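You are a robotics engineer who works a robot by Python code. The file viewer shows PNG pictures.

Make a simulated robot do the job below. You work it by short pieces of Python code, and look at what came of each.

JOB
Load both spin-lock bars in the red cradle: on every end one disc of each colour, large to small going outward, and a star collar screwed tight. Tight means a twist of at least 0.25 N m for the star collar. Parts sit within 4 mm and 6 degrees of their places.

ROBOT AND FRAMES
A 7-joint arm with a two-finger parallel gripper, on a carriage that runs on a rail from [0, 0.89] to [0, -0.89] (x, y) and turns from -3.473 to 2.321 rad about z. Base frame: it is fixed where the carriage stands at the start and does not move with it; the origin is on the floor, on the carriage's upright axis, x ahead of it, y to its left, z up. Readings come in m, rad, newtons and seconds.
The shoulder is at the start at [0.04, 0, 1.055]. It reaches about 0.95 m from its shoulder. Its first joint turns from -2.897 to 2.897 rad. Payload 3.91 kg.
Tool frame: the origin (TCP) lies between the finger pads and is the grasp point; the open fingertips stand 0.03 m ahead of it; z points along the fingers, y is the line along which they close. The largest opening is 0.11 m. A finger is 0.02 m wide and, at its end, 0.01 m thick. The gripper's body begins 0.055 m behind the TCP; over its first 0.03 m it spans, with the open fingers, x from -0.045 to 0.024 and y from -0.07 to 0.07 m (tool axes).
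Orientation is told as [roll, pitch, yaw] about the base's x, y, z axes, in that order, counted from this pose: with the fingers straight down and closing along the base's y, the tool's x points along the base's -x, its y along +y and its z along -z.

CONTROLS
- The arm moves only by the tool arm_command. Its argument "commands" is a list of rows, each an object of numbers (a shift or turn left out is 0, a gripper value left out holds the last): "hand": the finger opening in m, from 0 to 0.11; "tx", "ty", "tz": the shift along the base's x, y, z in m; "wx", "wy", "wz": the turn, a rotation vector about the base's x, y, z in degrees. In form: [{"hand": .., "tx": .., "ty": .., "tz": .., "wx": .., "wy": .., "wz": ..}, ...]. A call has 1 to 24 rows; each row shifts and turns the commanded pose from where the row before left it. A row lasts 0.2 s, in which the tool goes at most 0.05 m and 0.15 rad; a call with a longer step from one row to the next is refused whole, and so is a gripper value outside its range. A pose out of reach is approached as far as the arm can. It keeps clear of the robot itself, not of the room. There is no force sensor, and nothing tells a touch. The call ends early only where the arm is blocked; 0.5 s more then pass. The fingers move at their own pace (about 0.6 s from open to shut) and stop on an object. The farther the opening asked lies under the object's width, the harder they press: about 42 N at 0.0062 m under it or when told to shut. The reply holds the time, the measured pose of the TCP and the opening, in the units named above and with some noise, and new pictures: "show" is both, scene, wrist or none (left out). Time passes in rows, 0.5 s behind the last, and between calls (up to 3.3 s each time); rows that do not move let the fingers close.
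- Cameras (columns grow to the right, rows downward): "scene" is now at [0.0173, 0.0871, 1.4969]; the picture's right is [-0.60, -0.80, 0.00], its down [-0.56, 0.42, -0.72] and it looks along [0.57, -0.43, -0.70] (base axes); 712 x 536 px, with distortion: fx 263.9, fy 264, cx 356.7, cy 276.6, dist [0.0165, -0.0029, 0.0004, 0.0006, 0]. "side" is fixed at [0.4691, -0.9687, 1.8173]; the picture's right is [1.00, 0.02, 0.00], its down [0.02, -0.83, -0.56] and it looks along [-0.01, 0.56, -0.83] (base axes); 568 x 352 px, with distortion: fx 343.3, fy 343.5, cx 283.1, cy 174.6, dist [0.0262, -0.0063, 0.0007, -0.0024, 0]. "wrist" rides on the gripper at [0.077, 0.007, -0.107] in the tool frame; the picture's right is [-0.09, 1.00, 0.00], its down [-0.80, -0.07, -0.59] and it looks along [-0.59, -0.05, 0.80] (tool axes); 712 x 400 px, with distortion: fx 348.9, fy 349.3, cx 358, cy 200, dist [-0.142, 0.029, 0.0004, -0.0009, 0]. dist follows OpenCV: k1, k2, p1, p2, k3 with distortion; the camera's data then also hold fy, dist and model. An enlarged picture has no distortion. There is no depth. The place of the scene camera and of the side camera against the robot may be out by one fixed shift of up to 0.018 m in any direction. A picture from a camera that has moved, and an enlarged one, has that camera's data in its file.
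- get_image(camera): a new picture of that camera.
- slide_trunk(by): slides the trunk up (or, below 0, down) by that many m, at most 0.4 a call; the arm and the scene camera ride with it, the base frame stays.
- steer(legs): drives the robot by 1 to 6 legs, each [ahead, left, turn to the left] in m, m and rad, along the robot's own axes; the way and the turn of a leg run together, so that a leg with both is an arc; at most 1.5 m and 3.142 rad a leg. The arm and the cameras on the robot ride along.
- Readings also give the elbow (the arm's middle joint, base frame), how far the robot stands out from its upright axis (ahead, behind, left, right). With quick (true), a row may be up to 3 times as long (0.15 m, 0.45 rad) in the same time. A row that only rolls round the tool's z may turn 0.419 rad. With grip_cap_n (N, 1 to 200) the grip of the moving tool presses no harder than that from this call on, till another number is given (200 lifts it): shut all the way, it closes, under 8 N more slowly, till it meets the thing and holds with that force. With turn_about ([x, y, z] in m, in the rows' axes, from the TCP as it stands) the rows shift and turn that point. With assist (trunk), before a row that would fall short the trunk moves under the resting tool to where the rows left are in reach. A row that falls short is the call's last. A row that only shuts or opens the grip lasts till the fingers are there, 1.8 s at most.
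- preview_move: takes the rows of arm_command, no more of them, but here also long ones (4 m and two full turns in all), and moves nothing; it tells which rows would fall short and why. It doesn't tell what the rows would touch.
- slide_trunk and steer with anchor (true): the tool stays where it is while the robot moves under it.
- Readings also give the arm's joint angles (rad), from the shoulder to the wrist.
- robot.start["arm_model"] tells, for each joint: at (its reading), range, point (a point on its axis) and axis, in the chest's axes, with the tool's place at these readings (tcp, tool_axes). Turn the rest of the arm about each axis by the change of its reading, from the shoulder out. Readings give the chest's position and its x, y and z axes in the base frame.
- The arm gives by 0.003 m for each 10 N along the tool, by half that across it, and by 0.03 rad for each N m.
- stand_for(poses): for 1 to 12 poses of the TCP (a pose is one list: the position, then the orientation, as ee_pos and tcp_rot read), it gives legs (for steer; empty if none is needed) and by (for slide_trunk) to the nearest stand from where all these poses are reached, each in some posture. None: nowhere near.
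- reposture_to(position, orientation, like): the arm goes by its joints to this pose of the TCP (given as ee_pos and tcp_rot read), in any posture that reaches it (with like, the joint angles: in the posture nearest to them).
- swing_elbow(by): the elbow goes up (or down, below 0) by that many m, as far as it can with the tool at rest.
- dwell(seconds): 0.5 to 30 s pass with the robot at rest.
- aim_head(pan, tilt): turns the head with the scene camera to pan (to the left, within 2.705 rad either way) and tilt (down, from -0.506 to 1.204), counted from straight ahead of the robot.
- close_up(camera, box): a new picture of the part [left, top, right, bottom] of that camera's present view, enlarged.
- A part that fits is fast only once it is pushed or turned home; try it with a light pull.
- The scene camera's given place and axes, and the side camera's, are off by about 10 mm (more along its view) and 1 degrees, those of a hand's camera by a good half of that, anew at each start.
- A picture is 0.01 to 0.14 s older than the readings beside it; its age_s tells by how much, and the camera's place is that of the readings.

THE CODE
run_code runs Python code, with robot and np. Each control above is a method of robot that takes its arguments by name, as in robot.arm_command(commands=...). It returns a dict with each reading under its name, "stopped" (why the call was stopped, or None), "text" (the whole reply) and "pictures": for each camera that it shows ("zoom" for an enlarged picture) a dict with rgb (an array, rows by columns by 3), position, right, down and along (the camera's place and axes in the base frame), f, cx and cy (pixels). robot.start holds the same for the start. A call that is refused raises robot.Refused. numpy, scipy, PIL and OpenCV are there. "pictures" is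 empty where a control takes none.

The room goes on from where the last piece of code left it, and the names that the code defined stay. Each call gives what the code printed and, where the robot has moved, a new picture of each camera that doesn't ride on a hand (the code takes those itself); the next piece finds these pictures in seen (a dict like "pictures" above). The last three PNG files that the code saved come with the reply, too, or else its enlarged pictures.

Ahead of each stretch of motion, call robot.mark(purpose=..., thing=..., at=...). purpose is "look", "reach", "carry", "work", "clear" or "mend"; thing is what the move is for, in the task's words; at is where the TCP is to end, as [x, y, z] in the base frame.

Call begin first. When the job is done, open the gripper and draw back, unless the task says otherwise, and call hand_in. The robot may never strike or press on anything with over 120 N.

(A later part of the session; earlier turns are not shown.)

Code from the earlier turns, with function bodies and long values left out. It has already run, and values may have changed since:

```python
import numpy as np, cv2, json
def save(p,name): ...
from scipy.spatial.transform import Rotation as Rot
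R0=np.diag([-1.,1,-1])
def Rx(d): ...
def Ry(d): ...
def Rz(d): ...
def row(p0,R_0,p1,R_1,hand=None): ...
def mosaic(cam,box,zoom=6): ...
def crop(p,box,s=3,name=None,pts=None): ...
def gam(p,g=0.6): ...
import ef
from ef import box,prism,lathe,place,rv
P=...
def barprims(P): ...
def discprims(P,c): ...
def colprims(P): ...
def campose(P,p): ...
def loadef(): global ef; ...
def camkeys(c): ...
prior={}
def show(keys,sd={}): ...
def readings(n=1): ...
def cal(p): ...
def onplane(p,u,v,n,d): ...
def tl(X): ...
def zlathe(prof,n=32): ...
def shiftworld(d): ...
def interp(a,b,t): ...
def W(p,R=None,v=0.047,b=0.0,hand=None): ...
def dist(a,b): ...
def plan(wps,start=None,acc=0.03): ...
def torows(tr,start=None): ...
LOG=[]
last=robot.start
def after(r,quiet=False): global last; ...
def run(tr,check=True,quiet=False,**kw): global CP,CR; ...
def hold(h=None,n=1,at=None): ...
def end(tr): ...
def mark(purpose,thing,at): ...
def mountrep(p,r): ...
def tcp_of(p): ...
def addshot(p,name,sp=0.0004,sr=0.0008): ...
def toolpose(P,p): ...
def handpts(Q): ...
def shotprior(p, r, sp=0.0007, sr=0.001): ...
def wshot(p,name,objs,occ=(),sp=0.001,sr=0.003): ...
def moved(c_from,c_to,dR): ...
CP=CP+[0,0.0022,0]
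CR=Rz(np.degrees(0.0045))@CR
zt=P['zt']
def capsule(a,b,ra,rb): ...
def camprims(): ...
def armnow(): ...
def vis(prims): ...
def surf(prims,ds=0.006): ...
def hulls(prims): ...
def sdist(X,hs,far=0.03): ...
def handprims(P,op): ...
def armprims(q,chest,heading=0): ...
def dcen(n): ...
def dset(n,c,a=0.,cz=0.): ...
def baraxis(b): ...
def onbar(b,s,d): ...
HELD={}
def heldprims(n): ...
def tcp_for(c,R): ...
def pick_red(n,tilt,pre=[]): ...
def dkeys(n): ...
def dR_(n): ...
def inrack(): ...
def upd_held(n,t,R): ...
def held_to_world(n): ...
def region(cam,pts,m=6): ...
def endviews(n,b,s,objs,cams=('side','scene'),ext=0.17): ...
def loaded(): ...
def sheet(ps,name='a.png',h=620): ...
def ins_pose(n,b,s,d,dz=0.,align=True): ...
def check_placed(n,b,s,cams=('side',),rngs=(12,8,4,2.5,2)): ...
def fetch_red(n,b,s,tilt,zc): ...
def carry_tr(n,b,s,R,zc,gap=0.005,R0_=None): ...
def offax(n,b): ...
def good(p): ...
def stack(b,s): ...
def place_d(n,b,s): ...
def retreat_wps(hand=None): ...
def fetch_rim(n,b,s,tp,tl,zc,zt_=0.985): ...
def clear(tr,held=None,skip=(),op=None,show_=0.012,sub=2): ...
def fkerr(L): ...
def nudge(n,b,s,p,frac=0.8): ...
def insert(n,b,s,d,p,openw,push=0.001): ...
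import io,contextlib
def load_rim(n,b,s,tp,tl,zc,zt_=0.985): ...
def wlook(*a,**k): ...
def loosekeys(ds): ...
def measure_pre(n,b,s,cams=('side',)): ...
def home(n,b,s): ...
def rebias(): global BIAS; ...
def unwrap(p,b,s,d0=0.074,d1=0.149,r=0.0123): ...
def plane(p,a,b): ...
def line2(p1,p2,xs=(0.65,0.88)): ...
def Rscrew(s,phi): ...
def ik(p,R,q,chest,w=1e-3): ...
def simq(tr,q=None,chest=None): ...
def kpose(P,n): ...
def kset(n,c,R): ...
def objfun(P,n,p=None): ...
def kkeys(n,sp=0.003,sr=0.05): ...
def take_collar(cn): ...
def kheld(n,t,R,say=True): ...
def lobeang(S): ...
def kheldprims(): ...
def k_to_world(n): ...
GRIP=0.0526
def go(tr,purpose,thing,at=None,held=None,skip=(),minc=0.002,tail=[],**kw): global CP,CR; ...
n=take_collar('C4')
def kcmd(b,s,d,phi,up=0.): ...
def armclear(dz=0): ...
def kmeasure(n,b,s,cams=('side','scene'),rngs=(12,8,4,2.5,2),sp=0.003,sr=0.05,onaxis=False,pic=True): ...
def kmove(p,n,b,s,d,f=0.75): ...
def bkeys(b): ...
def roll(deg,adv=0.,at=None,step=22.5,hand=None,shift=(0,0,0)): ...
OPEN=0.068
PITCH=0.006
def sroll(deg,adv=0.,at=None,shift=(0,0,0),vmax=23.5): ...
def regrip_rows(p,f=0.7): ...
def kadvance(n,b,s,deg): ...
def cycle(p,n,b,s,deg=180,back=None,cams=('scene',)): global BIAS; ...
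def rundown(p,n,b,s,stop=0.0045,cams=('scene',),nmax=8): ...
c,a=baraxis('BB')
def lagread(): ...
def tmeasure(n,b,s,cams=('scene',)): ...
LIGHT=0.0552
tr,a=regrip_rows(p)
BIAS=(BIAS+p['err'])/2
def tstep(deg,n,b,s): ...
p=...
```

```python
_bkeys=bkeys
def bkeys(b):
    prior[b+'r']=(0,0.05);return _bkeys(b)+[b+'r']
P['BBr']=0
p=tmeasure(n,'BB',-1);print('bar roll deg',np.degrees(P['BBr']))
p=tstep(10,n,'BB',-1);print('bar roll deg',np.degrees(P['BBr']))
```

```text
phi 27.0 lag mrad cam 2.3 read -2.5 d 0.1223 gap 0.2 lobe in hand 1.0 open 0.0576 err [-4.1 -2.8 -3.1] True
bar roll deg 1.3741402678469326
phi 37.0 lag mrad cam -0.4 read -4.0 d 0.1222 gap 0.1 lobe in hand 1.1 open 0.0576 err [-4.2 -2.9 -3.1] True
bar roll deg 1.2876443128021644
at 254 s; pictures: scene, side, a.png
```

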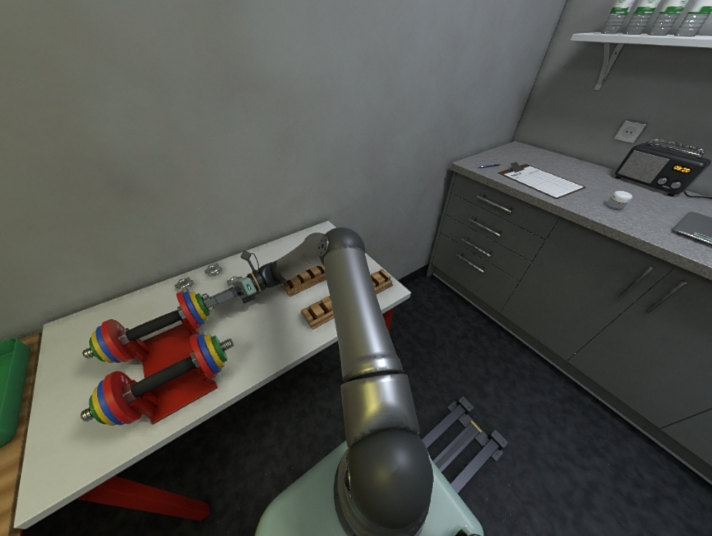

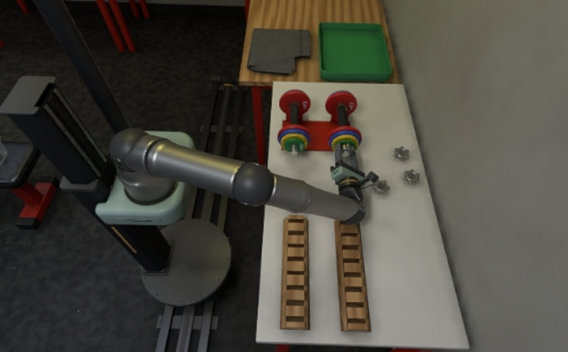

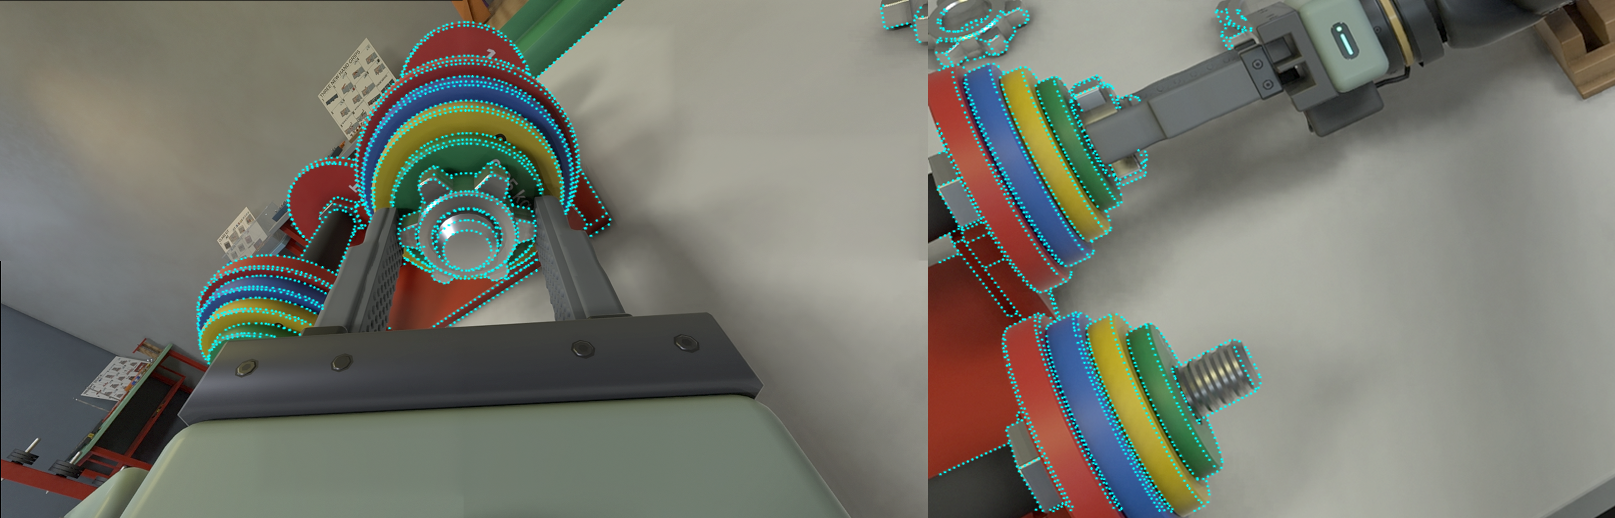

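```python
def phinow(s):return Rot.from_matrix(Rscrew(s,0).T@CR).as_rotvec(degrees=True)[2]
r0=P['BBr']
while phinow(-1)<88:
    p=tstep(12,n,'BB',-1);print('bar roll deg %.1f'%np.degrees(P['BBr']))
    if p['lag']>6 or abs(lobeang(HELD['R'])-1)>1.5 or abs(P['BBr']-r0)>0.03:break
```

```text
phi 49.0 lag mrad cam -0.5 read -4.6 d 0.1218 gap -0.2 lobe in hand 1.2 open 0.0576 err [-4.4 -2.9 -3.2] True
bar roll deg 1.4
phi 61.0 lag mrad cam -0.2 read -4.1 d 0.1217 gap -0.1 lobe in hand 1.1 open 0.0576 err [-4.5 -2.9 -3.1] True
bar roll deg 1.4
phi 73.0 lag mrad cam 1.2 read -1.7 d 0.1216 gap -0.1 lobe in hand 1.4 open 0.0576 err [-4.5 -2.9 -3.1] True
bar roll deg 1.4
phi 85.0 lag mrad cam 1.4 read -0.3 d 0.1215 gap -0.0 lobe in hand 1.2 open 0.0578 err [-4.3 -3.1 -3. ] True
bar roll deg 1.5
phi 97.0 lag mrad cam 4.1 read 3.2 d 0.1213 gap 0.1 lobe in hand -0.5 open 0.0579 err [-3.7 -2.9 -3. ] True
bar roll deg 1.3
at 257 s; pictures: scene, side, a.png
```

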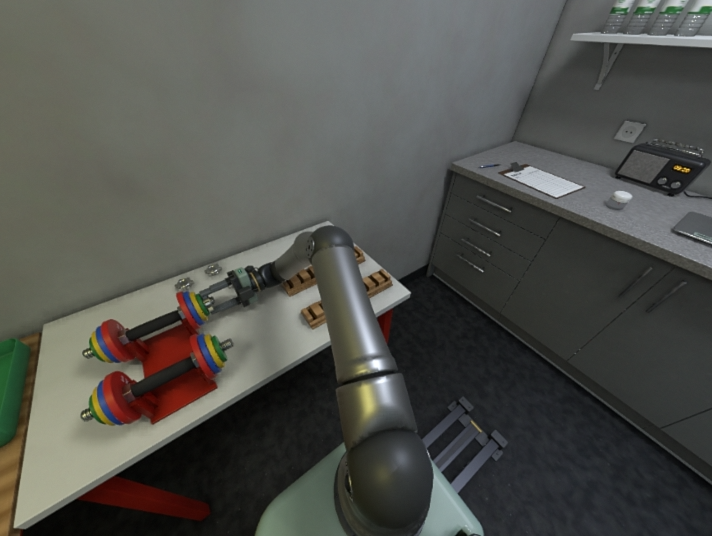

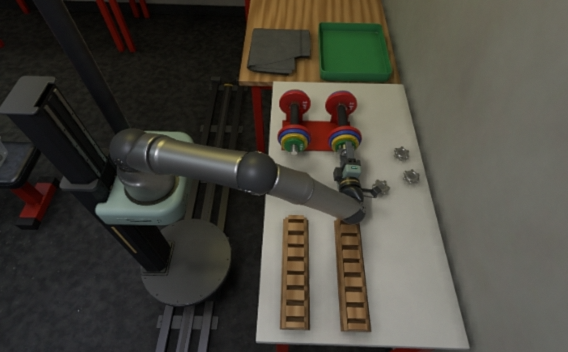

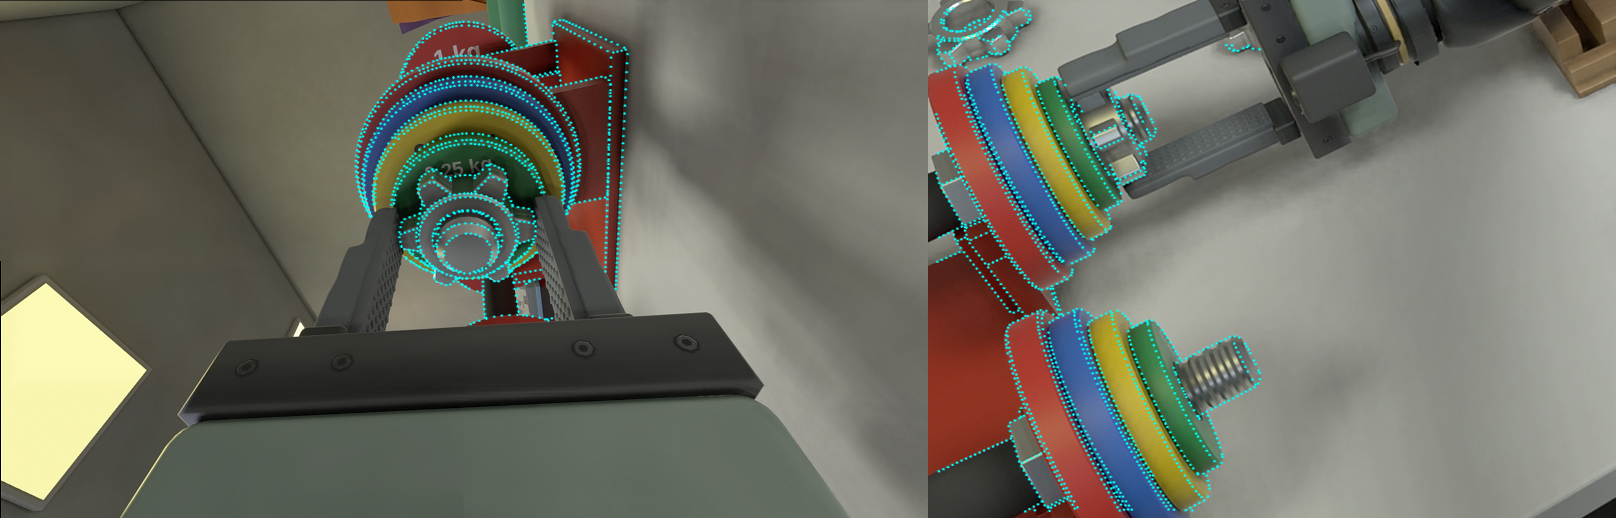

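```python
tr=hold(OPEN,1)+sroll(-120);tr+=hold(None,1,end(tr));tr+=hold(0.0505,1,end(tr))
run(tr);HELD['R']=Rz(120)@HELD['R'];p=tmeasure(n,'BB',-1)
p=tstep(15,n,'BB',-1);print('bar roll deg %.1f'%np.degrees(P['BBr']))
```

```text
t 259.7 cmd [ 0.6542 -0.2732  0.9062] err mm [-3.4 -0.1 -1.4] mrad [-5.  -5.4 -1.7] open 0.0577 q [0.56 1.33 0.73 1.3  0.86 1.25 0.43] 
phi -23.0 lag mrad cam 6.7 read 5.3 d 0.1213 gap -0.1 lobe in hand -0.5 open 0.0577 err [-4.2 -2.6 -2.6] True
phi -8.0 lag mrad cam 5.0 read 2.1 d 0.1211 gap -0.3 lobe in hand 0.5 open 0.0566 err [-4.1 -2.4 -2.7] True
bar roll deg 1.3
at 260 s; pictures: scene, side, a.png
```

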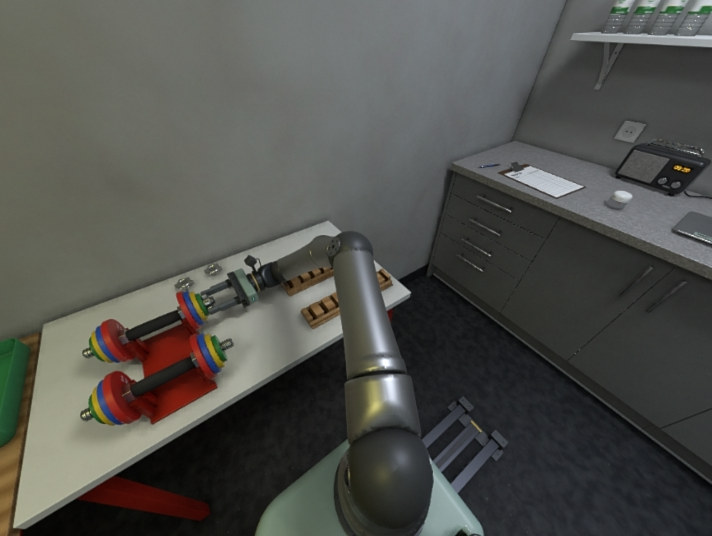

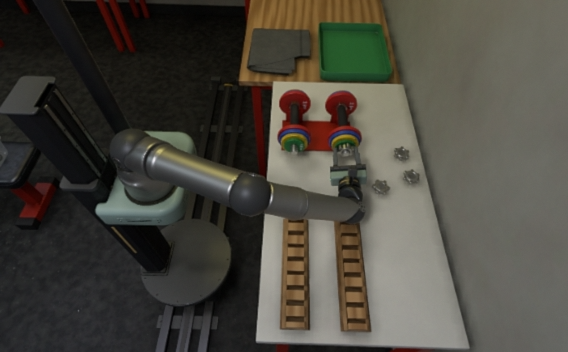

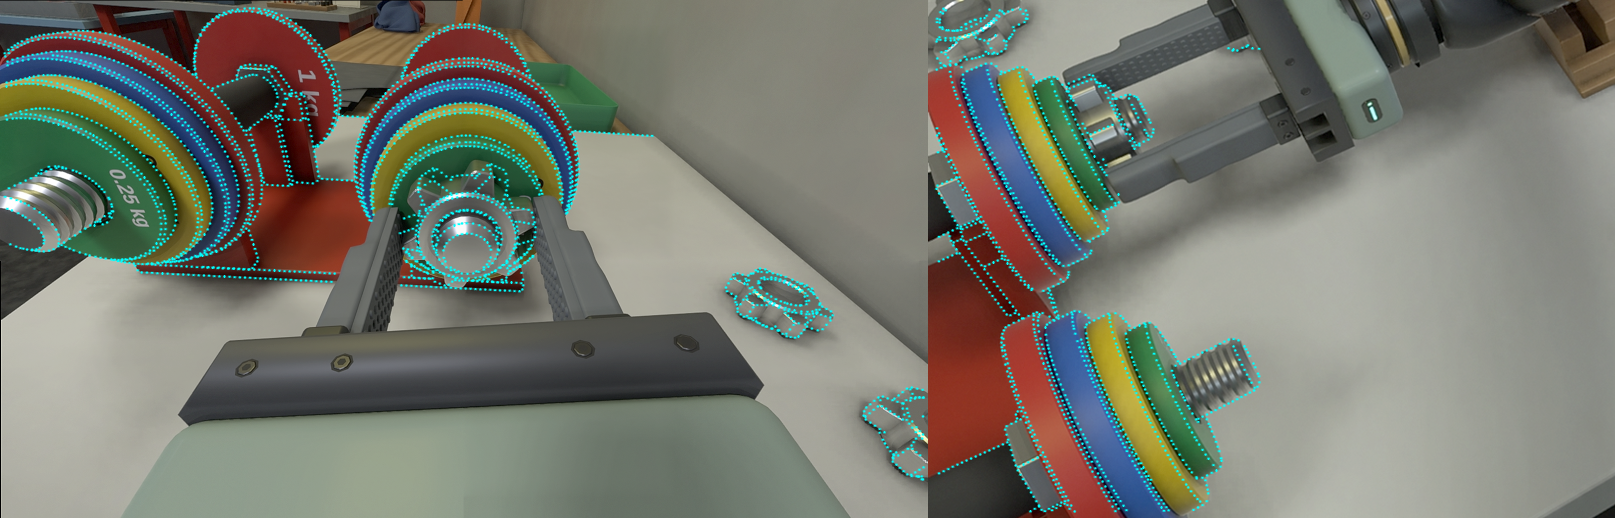

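```python
def anglescan(p,n,rng=np.arange(-30,30,1.5)):
    c,S=kpose(P,n);o,R=campose(P,p);sc=[];hand=objfun(P,'hand',p);im=ef.feat(p)
    for a in rng:
        pr=place(colprims(P),c,S@Ry(-a));pr[0]=(pr[0][0],pr[0][1],'none')
        s=ef.samples(p,o,R,{'k':pr,'h':hand},4)['k'];ef.search(p,s,1.5);sc.append(np.mean(s['w']*np.exp(-s['off']**2)))
    sc=np.array(sc);i=sc.argmax();return rng[i],sc
a,sc=anglescan(p,n);print(a,sc.round(2))
z=robot.close_up(camera='wrist',box=[260,90,460,240])['pictures']['zoom'];save(z,'b.png')
c,S=kpose(P,n);kset(n,c,S@Ry(-a));kheld(n,p['t'],p['R']);p=tmeasure(n,'BB',-1)
```

```text
-13.5 [0.16 0.21 0.19 0.17 0.21 0.17 0.19 0.18 0.2  0.26 0.37 0.46 0.29 0.21 0.16 0.18 0.16 0.15 0.13 0.14 0.14 0.15 0.13 0.11 0.11 0.11 0.12 0.1  0.12
 0.1  0.1  0.12 0.11 0.1  0.11 0.12 0.11 0.1  0.13 0.16]
collar in hand mm [-0.  -0.3 33.2] axis [ 0.005 -0.006  1.   ] lobe angle -13.0
phi -8.0 lag mrad cam 5.1 read 2.1 d 0.1212 gap -0.1 lobe in hand -13.3 open 0.0566 err [-4.1 -2.4 -2.7] True
at 260 s; pictures: b.png, a.png
```

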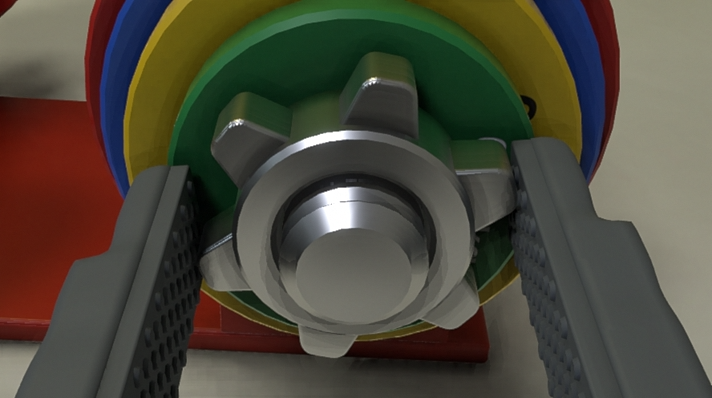

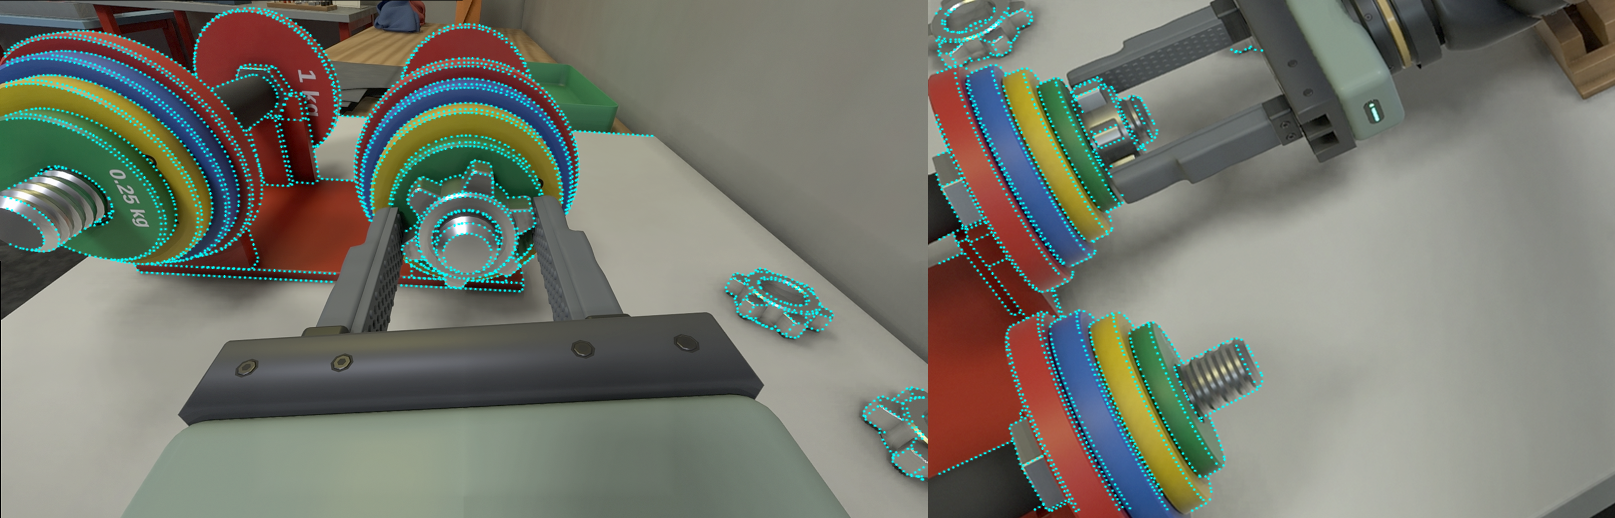

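```python
la=lobeang(HELD['R']);dl=30+la
tr=hold(0.062,1)+sroll(dl);tr+=hold(None,1,end(tr));tr+=hold(0.04,1,end(tr))
run(tr);HELD['R']=Rz(-dl)@HELD['R'];p=tmeasure(n,'BB',-1);print('bar roll deg %.1f'%np.degrees(P['BBr']),last['joint angles'])
z=robot.close_up(camera='wrist',box=[260,90,460,240])['pictures']['zoom'];save(z,'b.png')
```

```text
t 262.0 cmd [ 0.6541 -0.273   0.9062] err mm [-3.4  0.3 -1.7] mrad [-3.4 -3.   4.6] open 0.0512 q [0.51 1.3  0.64 1.29 0.94 1.3  0.95] 
phi 8.7 lag mrad cam 4.8 read 3.0 d 0.1213 gap -0.0 lobe in hand 29.8 open 0.0512 err [-3.8 -1.9 -2.2] True
bar roll deg 1.3 [0.511, 1.297, 0.637, 1.29, 0.937, 1.304, 0.953]
at 262 s; pictures: scene, side, a.png, b.png
```

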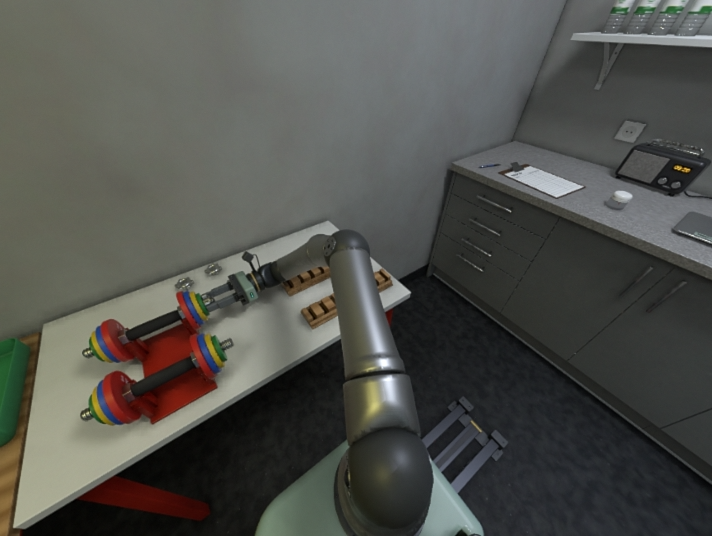

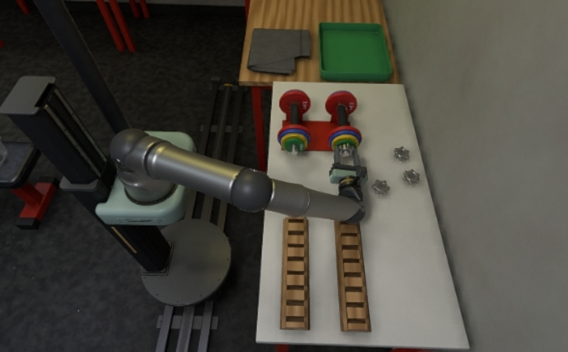

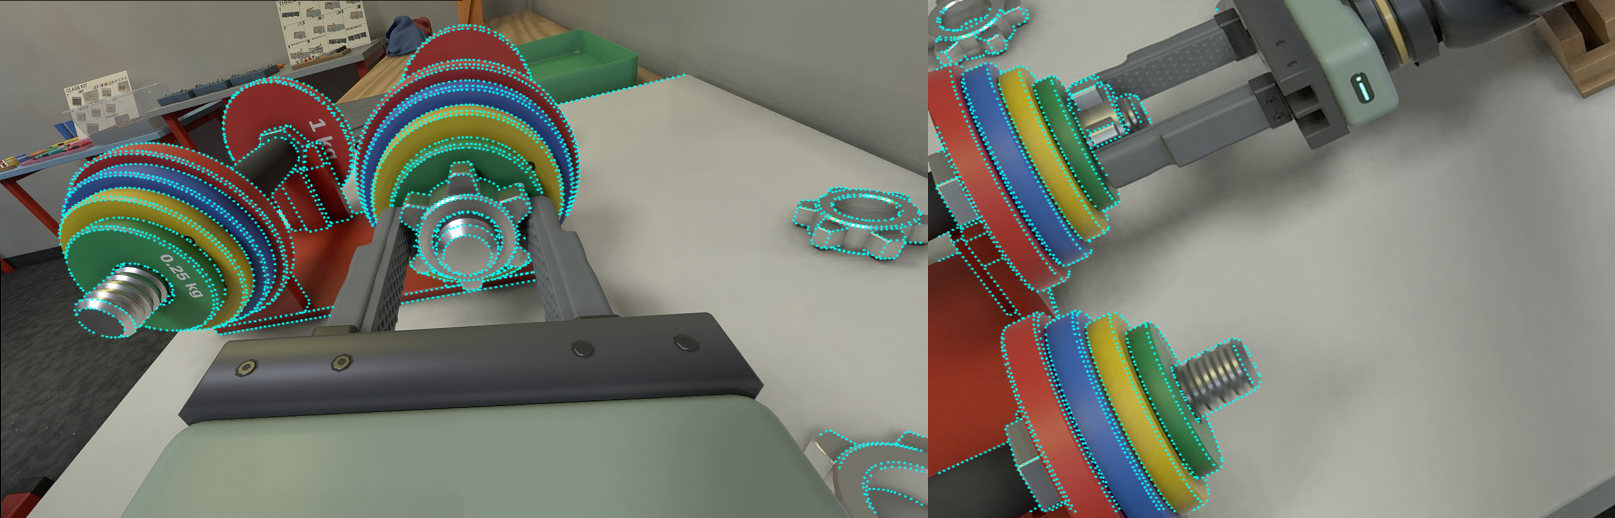

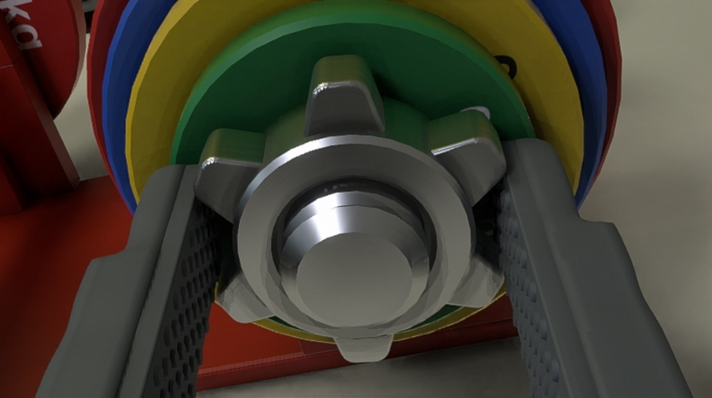

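```python
def tstep(deg,n,b,s):
    run(sroll(deg,PITCH*deg/360),quiet=True);q=tmeasure(n,b,s);print('   collar angle %.1f'%q['ang'],'bar roll deg %.1f'%np.degrees(P[b+'r']),'q7',last['joint angles'][6]);return q
lag0=p['lag'];print(p['ang'])
for _ in range(2):
    p=tstep(3,n,'BB',-1)
    if p['lag']-lag0>12 or abs(P['BBr']-r0)>0.02:break
```

```text
-81.76231396872585
phi 11.7 lag mrad cam 21.5 read 25.4 d 0.1210 gap -0.0 lobe in hand 29.5 open 0.051 err [-4.1 -2.5 -2.5] True
   collar angle -80.0 bar roll deg 3.3 q7 0.983
at 262 s; pictures: scene, side, a.png
```

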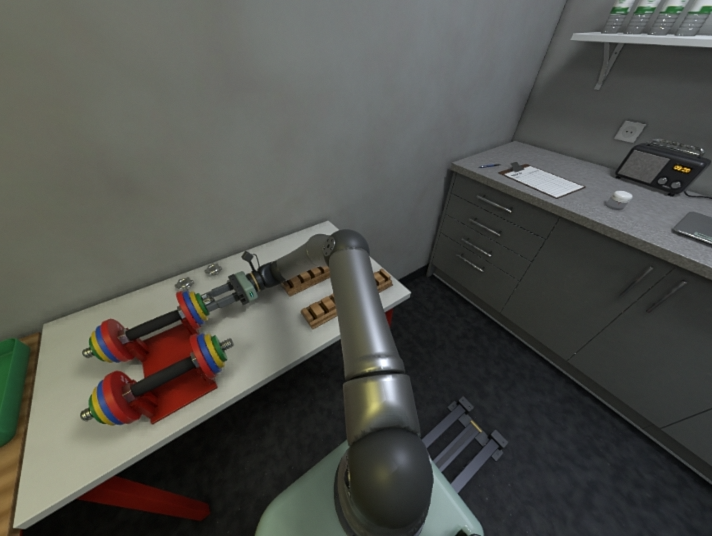

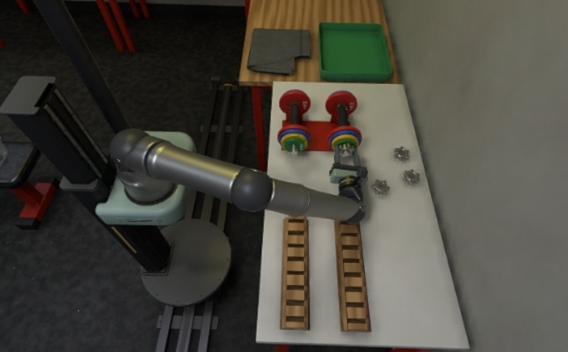

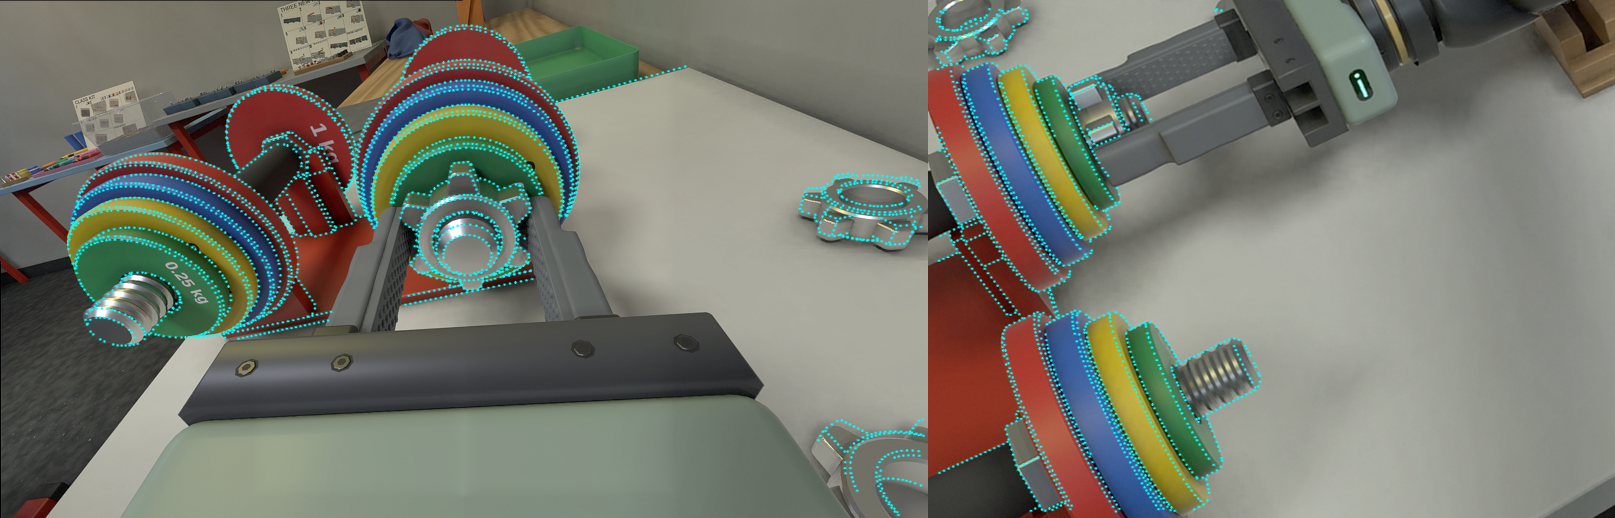

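```python
tr=sroll(-2.0);tr+=hold(None,1,end(tr));tr+=hold(OPEN,1,end(tr))
mark('clear','star collar',CP-CR[:,2]*0.04);run(tr)
P['BBr']=r0;p=kmeasure(n,'BB',-1,sp=0.002);print('bar roll %.1f'%np.degrees(P['BBr']));rebias()
def tilted_pick(cn,psi,chest,dist=0.7355,e=0.0035):
    c=np.array([P[cn+'x'],P[cn+'y'],zt+0.0095])
    for t in np.arange(0,50,0.5):
        R=Rz(psi)@Ry(-t)@R0;g=c-R[:,2]*(0.03-e);w=g-R[:,2]*0.205
        if np.linalg.norm(w-BIAS*0-(np.array(chest)+[0.04,0,0]))<=dist:return g,R,t
g,Rp,tt=tilted_pick('C2',np.degrees(P['C2yaw'])%60+60-90,last['chest position']);print(g,tt,'lowest corner',g[2]+Rp[2,2]*0.03-0.01*abs(Rp[2,0])-zt)
pre=g-Rp[:,2]*0.03-BIAS
tr=plan([W(CP-CR[:,2]*0.035+[0,0,0.004],v=0.02,b=0.012),W([0.72,-0.335,0.945],interp((CP,CR),(CP,Rp),0.5)[1],b=0.06),W(g-Rp[:,2]*0.08-BIAS,Rp,b=0.02),W(pre,v=0.025)])
clear(tr,show_=0.03);print(simq(tr)[::3].round(2));print(robot.preview_move(commands=torows(tr)[:24])['text'])
```

```text
t 263.3 cmd [ 0.6541 -0.2729  0.9062] err mm [-2.3 -1.1 -0.5] mrad [-4.9 -2.5  4.7] open 0.068 q [0.51 1.3  0.63 1.29 0.94 1.31 0.97] 
W124 n 4075 med|r| 0.22; side n 981 med|r| 0.36; sC125 n 1069 med|r| 0.39; 
tool err mm [-3.  -2.5 -2. ] mrad [-4.4 -3.7  1.6]
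collar: face at 0.1212 (27.6 mm past the tip, -0.3 mm to the green disc) off axis [-0.  -0.   0.2] tilt deg [-0.  -0.  -0.1] angle -81.3
collar in hand mm [-0.8 -1.  33.3] axis [ 0.005 -0.001  1.   ] lobe angle 29.2
BBx 0.6494, BBy -0.1210, BByaw 0.0042
bar roll 1.3
bias [-3.9 -2.4 -2.4]
[ 0.8682 -0.2957  0.8502] 31.5 lowest corner 0.0012907737776012285
rows 21 clear: hand-K4 7.2@0, hand-D24b 10.6@20, hand-D26y 11.4@20, hand-D27g 11.5@0, hand-R2 14.9@0, hand-D25r 17.5@19, hand-C2 18.5@20, hand-BB 21.2@1, hand-C1 25.9@20, hand-table 26.9@20
[[ 0.52  1.3   0.63  1.27  0.93  1.34  0.99  0.  ]
 [ 0.46  1.24  0.55  1.1   0.75  1.4   0.97  0.  ]
 [ 0.35  1.17  0.46  0.94  0.53  1.42  0.88  0.  ]
 [ 0.24  1.1   0.37  0.87  0.33  1.35  0.75  0.  ]
 [ 0.1   1.07  0.27  0.83  0.13  1.19  0.65  0.  ]
 [-0.05  1.06  0.14  0.84 -0.08  0.96  0.6   0.  ]
 [-0.2   1.1  -0.03  0.85 -0.29  0.71  0.62  0.  ]]
every row is in reach
at 263 s; pictures: scene, side, a.png
```

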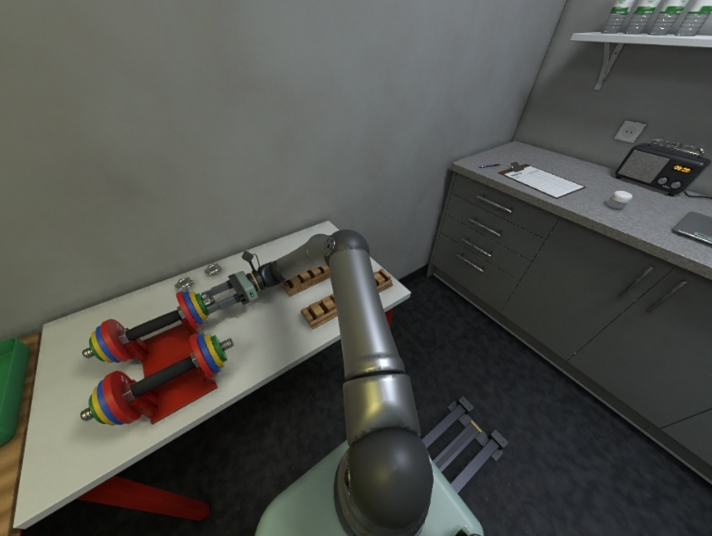

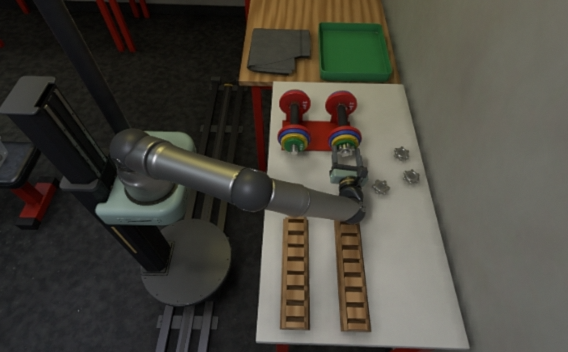

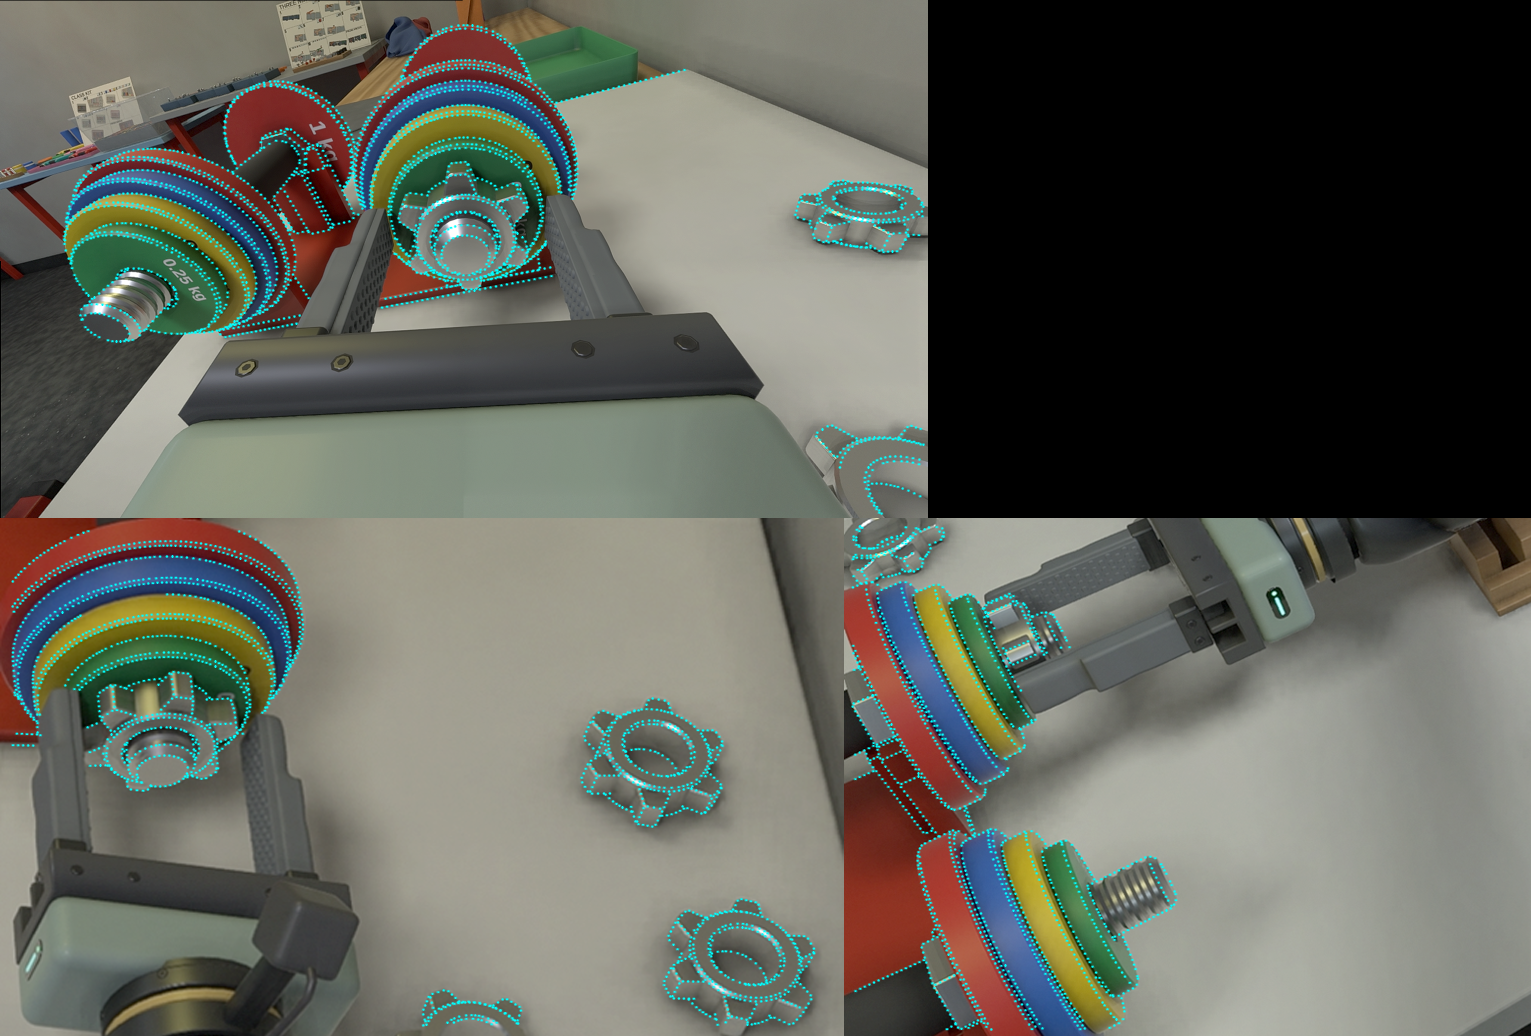

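```python
import inspect
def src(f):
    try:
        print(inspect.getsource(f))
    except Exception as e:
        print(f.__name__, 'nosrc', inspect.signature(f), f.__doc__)
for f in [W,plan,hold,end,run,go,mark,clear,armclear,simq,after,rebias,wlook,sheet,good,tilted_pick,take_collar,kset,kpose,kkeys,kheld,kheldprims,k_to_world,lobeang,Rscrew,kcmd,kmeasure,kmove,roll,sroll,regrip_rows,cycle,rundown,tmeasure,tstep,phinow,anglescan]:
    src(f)
print(CP,CR,BIAS)
print({k:v for k,v in last.items() if k not in('pictures','text')})
```

```text
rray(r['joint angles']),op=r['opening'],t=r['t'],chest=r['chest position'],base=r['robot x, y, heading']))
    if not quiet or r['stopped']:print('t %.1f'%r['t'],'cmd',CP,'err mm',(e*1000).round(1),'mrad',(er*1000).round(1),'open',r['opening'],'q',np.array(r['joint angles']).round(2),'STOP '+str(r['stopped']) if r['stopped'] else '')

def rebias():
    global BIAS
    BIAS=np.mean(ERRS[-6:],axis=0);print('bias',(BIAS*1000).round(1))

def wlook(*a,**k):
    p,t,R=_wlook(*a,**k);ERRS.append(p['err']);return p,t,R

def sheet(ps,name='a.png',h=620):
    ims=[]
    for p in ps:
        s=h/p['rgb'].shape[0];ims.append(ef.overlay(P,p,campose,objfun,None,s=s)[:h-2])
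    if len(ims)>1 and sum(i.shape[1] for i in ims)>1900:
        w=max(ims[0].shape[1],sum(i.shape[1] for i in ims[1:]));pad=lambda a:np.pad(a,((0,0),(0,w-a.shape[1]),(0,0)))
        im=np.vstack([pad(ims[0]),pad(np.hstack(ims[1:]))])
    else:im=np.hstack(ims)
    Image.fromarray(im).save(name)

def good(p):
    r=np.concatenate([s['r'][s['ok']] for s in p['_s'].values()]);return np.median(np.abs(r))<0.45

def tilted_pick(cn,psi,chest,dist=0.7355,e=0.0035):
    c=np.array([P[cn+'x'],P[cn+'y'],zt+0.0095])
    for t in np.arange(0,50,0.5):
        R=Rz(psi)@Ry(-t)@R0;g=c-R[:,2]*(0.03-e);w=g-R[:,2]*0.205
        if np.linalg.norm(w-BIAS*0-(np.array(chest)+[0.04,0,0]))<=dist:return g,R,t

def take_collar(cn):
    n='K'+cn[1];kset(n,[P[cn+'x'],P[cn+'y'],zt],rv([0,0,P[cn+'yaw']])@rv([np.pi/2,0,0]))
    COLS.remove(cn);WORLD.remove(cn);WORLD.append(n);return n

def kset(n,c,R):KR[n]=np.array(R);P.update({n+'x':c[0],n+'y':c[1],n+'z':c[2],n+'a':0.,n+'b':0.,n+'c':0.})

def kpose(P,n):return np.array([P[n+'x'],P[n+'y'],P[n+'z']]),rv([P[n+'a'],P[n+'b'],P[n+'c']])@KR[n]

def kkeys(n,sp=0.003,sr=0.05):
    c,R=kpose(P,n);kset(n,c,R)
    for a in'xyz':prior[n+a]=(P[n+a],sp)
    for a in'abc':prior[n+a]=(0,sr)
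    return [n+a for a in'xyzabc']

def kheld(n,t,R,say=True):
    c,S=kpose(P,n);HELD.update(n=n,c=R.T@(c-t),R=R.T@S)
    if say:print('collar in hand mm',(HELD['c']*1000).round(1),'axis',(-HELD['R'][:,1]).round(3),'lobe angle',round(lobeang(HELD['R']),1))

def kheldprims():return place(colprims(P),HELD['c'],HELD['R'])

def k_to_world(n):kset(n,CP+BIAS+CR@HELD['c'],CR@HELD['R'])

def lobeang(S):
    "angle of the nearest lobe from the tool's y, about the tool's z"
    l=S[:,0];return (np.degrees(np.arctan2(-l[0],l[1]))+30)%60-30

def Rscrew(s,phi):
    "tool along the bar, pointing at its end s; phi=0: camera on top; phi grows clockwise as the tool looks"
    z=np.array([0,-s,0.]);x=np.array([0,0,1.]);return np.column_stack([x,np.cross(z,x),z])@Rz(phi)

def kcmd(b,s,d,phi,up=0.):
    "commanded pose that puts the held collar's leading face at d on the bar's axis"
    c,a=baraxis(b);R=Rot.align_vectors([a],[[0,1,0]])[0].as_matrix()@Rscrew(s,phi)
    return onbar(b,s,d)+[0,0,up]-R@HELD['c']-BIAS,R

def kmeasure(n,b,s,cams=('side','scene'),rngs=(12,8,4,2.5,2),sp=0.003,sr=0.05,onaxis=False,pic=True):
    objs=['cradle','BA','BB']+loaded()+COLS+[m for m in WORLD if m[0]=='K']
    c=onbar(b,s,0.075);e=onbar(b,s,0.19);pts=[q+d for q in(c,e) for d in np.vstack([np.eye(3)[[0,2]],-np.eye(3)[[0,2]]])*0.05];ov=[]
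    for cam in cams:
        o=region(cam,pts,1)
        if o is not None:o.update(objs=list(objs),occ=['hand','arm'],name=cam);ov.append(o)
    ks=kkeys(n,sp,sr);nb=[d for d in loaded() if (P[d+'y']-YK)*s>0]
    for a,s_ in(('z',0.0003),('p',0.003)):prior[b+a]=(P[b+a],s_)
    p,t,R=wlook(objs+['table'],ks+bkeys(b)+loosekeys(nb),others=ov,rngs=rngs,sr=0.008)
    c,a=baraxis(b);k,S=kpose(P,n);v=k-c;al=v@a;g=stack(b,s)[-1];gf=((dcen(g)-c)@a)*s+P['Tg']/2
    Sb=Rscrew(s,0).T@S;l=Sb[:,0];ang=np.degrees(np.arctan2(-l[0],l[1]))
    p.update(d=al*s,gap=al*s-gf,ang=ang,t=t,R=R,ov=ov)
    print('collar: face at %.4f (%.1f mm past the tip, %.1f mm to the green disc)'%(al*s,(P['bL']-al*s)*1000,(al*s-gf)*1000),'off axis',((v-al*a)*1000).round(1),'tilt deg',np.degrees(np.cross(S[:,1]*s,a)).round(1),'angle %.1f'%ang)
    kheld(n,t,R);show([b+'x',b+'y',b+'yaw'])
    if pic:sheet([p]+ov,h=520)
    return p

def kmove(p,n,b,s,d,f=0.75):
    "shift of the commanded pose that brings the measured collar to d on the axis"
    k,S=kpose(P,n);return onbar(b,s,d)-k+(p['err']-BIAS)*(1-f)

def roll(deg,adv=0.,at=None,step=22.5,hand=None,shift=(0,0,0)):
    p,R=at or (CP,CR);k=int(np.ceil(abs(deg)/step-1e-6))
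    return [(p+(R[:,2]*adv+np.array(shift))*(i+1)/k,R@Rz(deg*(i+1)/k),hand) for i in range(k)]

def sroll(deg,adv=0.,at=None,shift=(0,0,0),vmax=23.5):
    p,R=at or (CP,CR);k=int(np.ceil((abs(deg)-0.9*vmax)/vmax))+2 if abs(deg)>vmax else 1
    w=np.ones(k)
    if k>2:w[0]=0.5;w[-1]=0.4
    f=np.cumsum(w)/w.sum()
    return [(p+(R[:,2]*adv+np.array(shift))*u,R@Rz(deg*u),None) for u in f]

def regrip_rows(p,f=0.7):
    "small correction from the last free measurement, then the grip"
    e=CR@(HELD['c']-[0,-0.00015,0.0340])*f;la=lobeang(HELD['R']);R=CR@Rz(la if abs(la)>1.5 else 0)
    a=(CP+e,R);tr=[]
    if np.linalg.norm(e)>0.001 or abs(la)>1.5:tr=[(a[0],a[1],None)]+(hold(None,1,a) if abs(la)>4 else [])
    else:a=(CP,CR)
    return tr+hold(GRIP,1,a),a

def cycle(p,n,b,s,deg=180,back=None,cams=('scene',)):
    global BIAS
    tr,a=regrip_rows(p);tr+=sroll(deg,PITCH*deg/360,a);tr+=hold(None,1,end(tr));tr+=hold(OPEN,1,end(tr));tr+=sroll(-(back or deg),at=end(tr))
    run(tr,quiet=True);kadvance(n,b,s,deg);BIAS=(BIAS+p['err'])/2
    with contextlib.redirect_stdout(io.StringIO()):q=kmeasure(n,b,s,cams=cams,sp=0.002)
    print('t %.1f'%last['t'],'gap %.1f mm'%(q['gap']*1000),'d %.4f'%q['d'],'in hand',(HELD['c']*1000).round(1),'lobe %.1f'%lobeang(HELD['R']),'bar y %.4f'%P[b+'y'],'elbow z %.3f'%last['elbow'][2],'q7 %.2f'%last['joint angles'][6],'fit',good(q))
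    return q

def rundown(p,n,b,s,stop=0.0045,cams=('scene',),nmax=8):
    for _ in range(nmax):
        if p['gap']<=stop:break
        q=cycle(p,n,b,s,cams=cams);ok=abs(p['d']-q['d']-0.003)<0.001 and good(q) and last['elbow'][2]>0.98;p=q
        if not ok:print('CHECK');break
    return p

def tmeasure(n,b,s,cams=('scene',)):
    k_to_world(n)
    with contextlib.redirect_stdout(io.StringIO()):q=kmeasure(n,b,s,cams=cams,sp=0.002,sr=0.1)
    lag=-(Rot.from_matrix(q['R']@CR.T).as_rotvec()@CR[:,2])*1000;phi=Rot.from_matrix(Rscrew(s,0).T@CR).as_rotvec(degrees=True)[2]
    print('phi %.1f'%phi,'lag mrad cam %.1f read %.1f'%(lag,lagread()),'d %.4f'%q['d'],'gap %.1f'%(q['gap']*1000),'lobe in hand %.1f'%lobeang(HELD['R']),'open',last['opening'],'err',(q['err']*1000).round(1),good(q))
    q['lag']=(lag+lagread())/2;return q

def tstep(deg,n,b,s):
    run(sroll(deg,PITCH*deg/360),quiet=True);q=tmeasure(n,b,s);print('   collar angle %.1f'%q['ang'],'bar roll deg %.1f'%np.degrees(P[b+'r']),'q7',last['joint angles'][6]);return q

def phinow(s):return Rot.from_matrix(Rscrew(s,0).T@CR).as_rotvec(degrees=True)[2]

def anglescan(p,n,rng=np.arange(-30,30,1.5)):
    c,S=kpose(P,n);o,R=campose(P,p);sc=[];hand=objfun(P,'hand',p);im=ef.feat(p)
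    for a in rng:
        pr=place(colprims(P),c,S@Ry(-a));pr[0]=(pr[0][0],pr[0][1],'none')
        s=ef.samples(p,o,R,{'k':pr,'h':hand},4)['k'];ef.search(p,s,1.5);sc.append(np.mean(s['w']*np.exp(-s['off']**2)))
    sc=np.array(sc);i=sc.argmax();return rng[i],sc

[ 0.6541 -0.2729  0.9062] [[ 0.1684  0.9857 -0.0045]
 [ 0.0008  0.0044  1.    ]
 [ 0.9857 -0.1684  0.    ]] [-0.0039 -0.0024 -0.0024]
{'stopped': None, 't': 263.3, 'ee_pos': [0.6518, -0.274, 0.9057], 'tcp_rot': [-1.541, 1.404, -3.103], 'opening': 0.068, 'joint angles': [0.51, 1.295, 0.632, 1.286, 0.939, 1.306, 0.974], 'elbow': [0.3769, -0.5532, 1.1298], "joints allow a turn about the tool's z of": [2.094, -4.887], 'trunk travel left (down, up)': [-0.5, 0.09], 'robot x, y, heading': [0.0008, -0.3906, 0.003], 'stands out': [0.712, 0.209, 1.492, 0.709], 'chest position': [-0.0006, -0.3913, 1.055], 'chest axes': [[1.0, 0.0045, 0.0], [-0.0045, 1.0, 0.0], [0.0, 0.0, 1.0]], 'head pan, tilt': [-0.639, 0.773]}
at 263 s; pictures: none, as the robot has not moved
```

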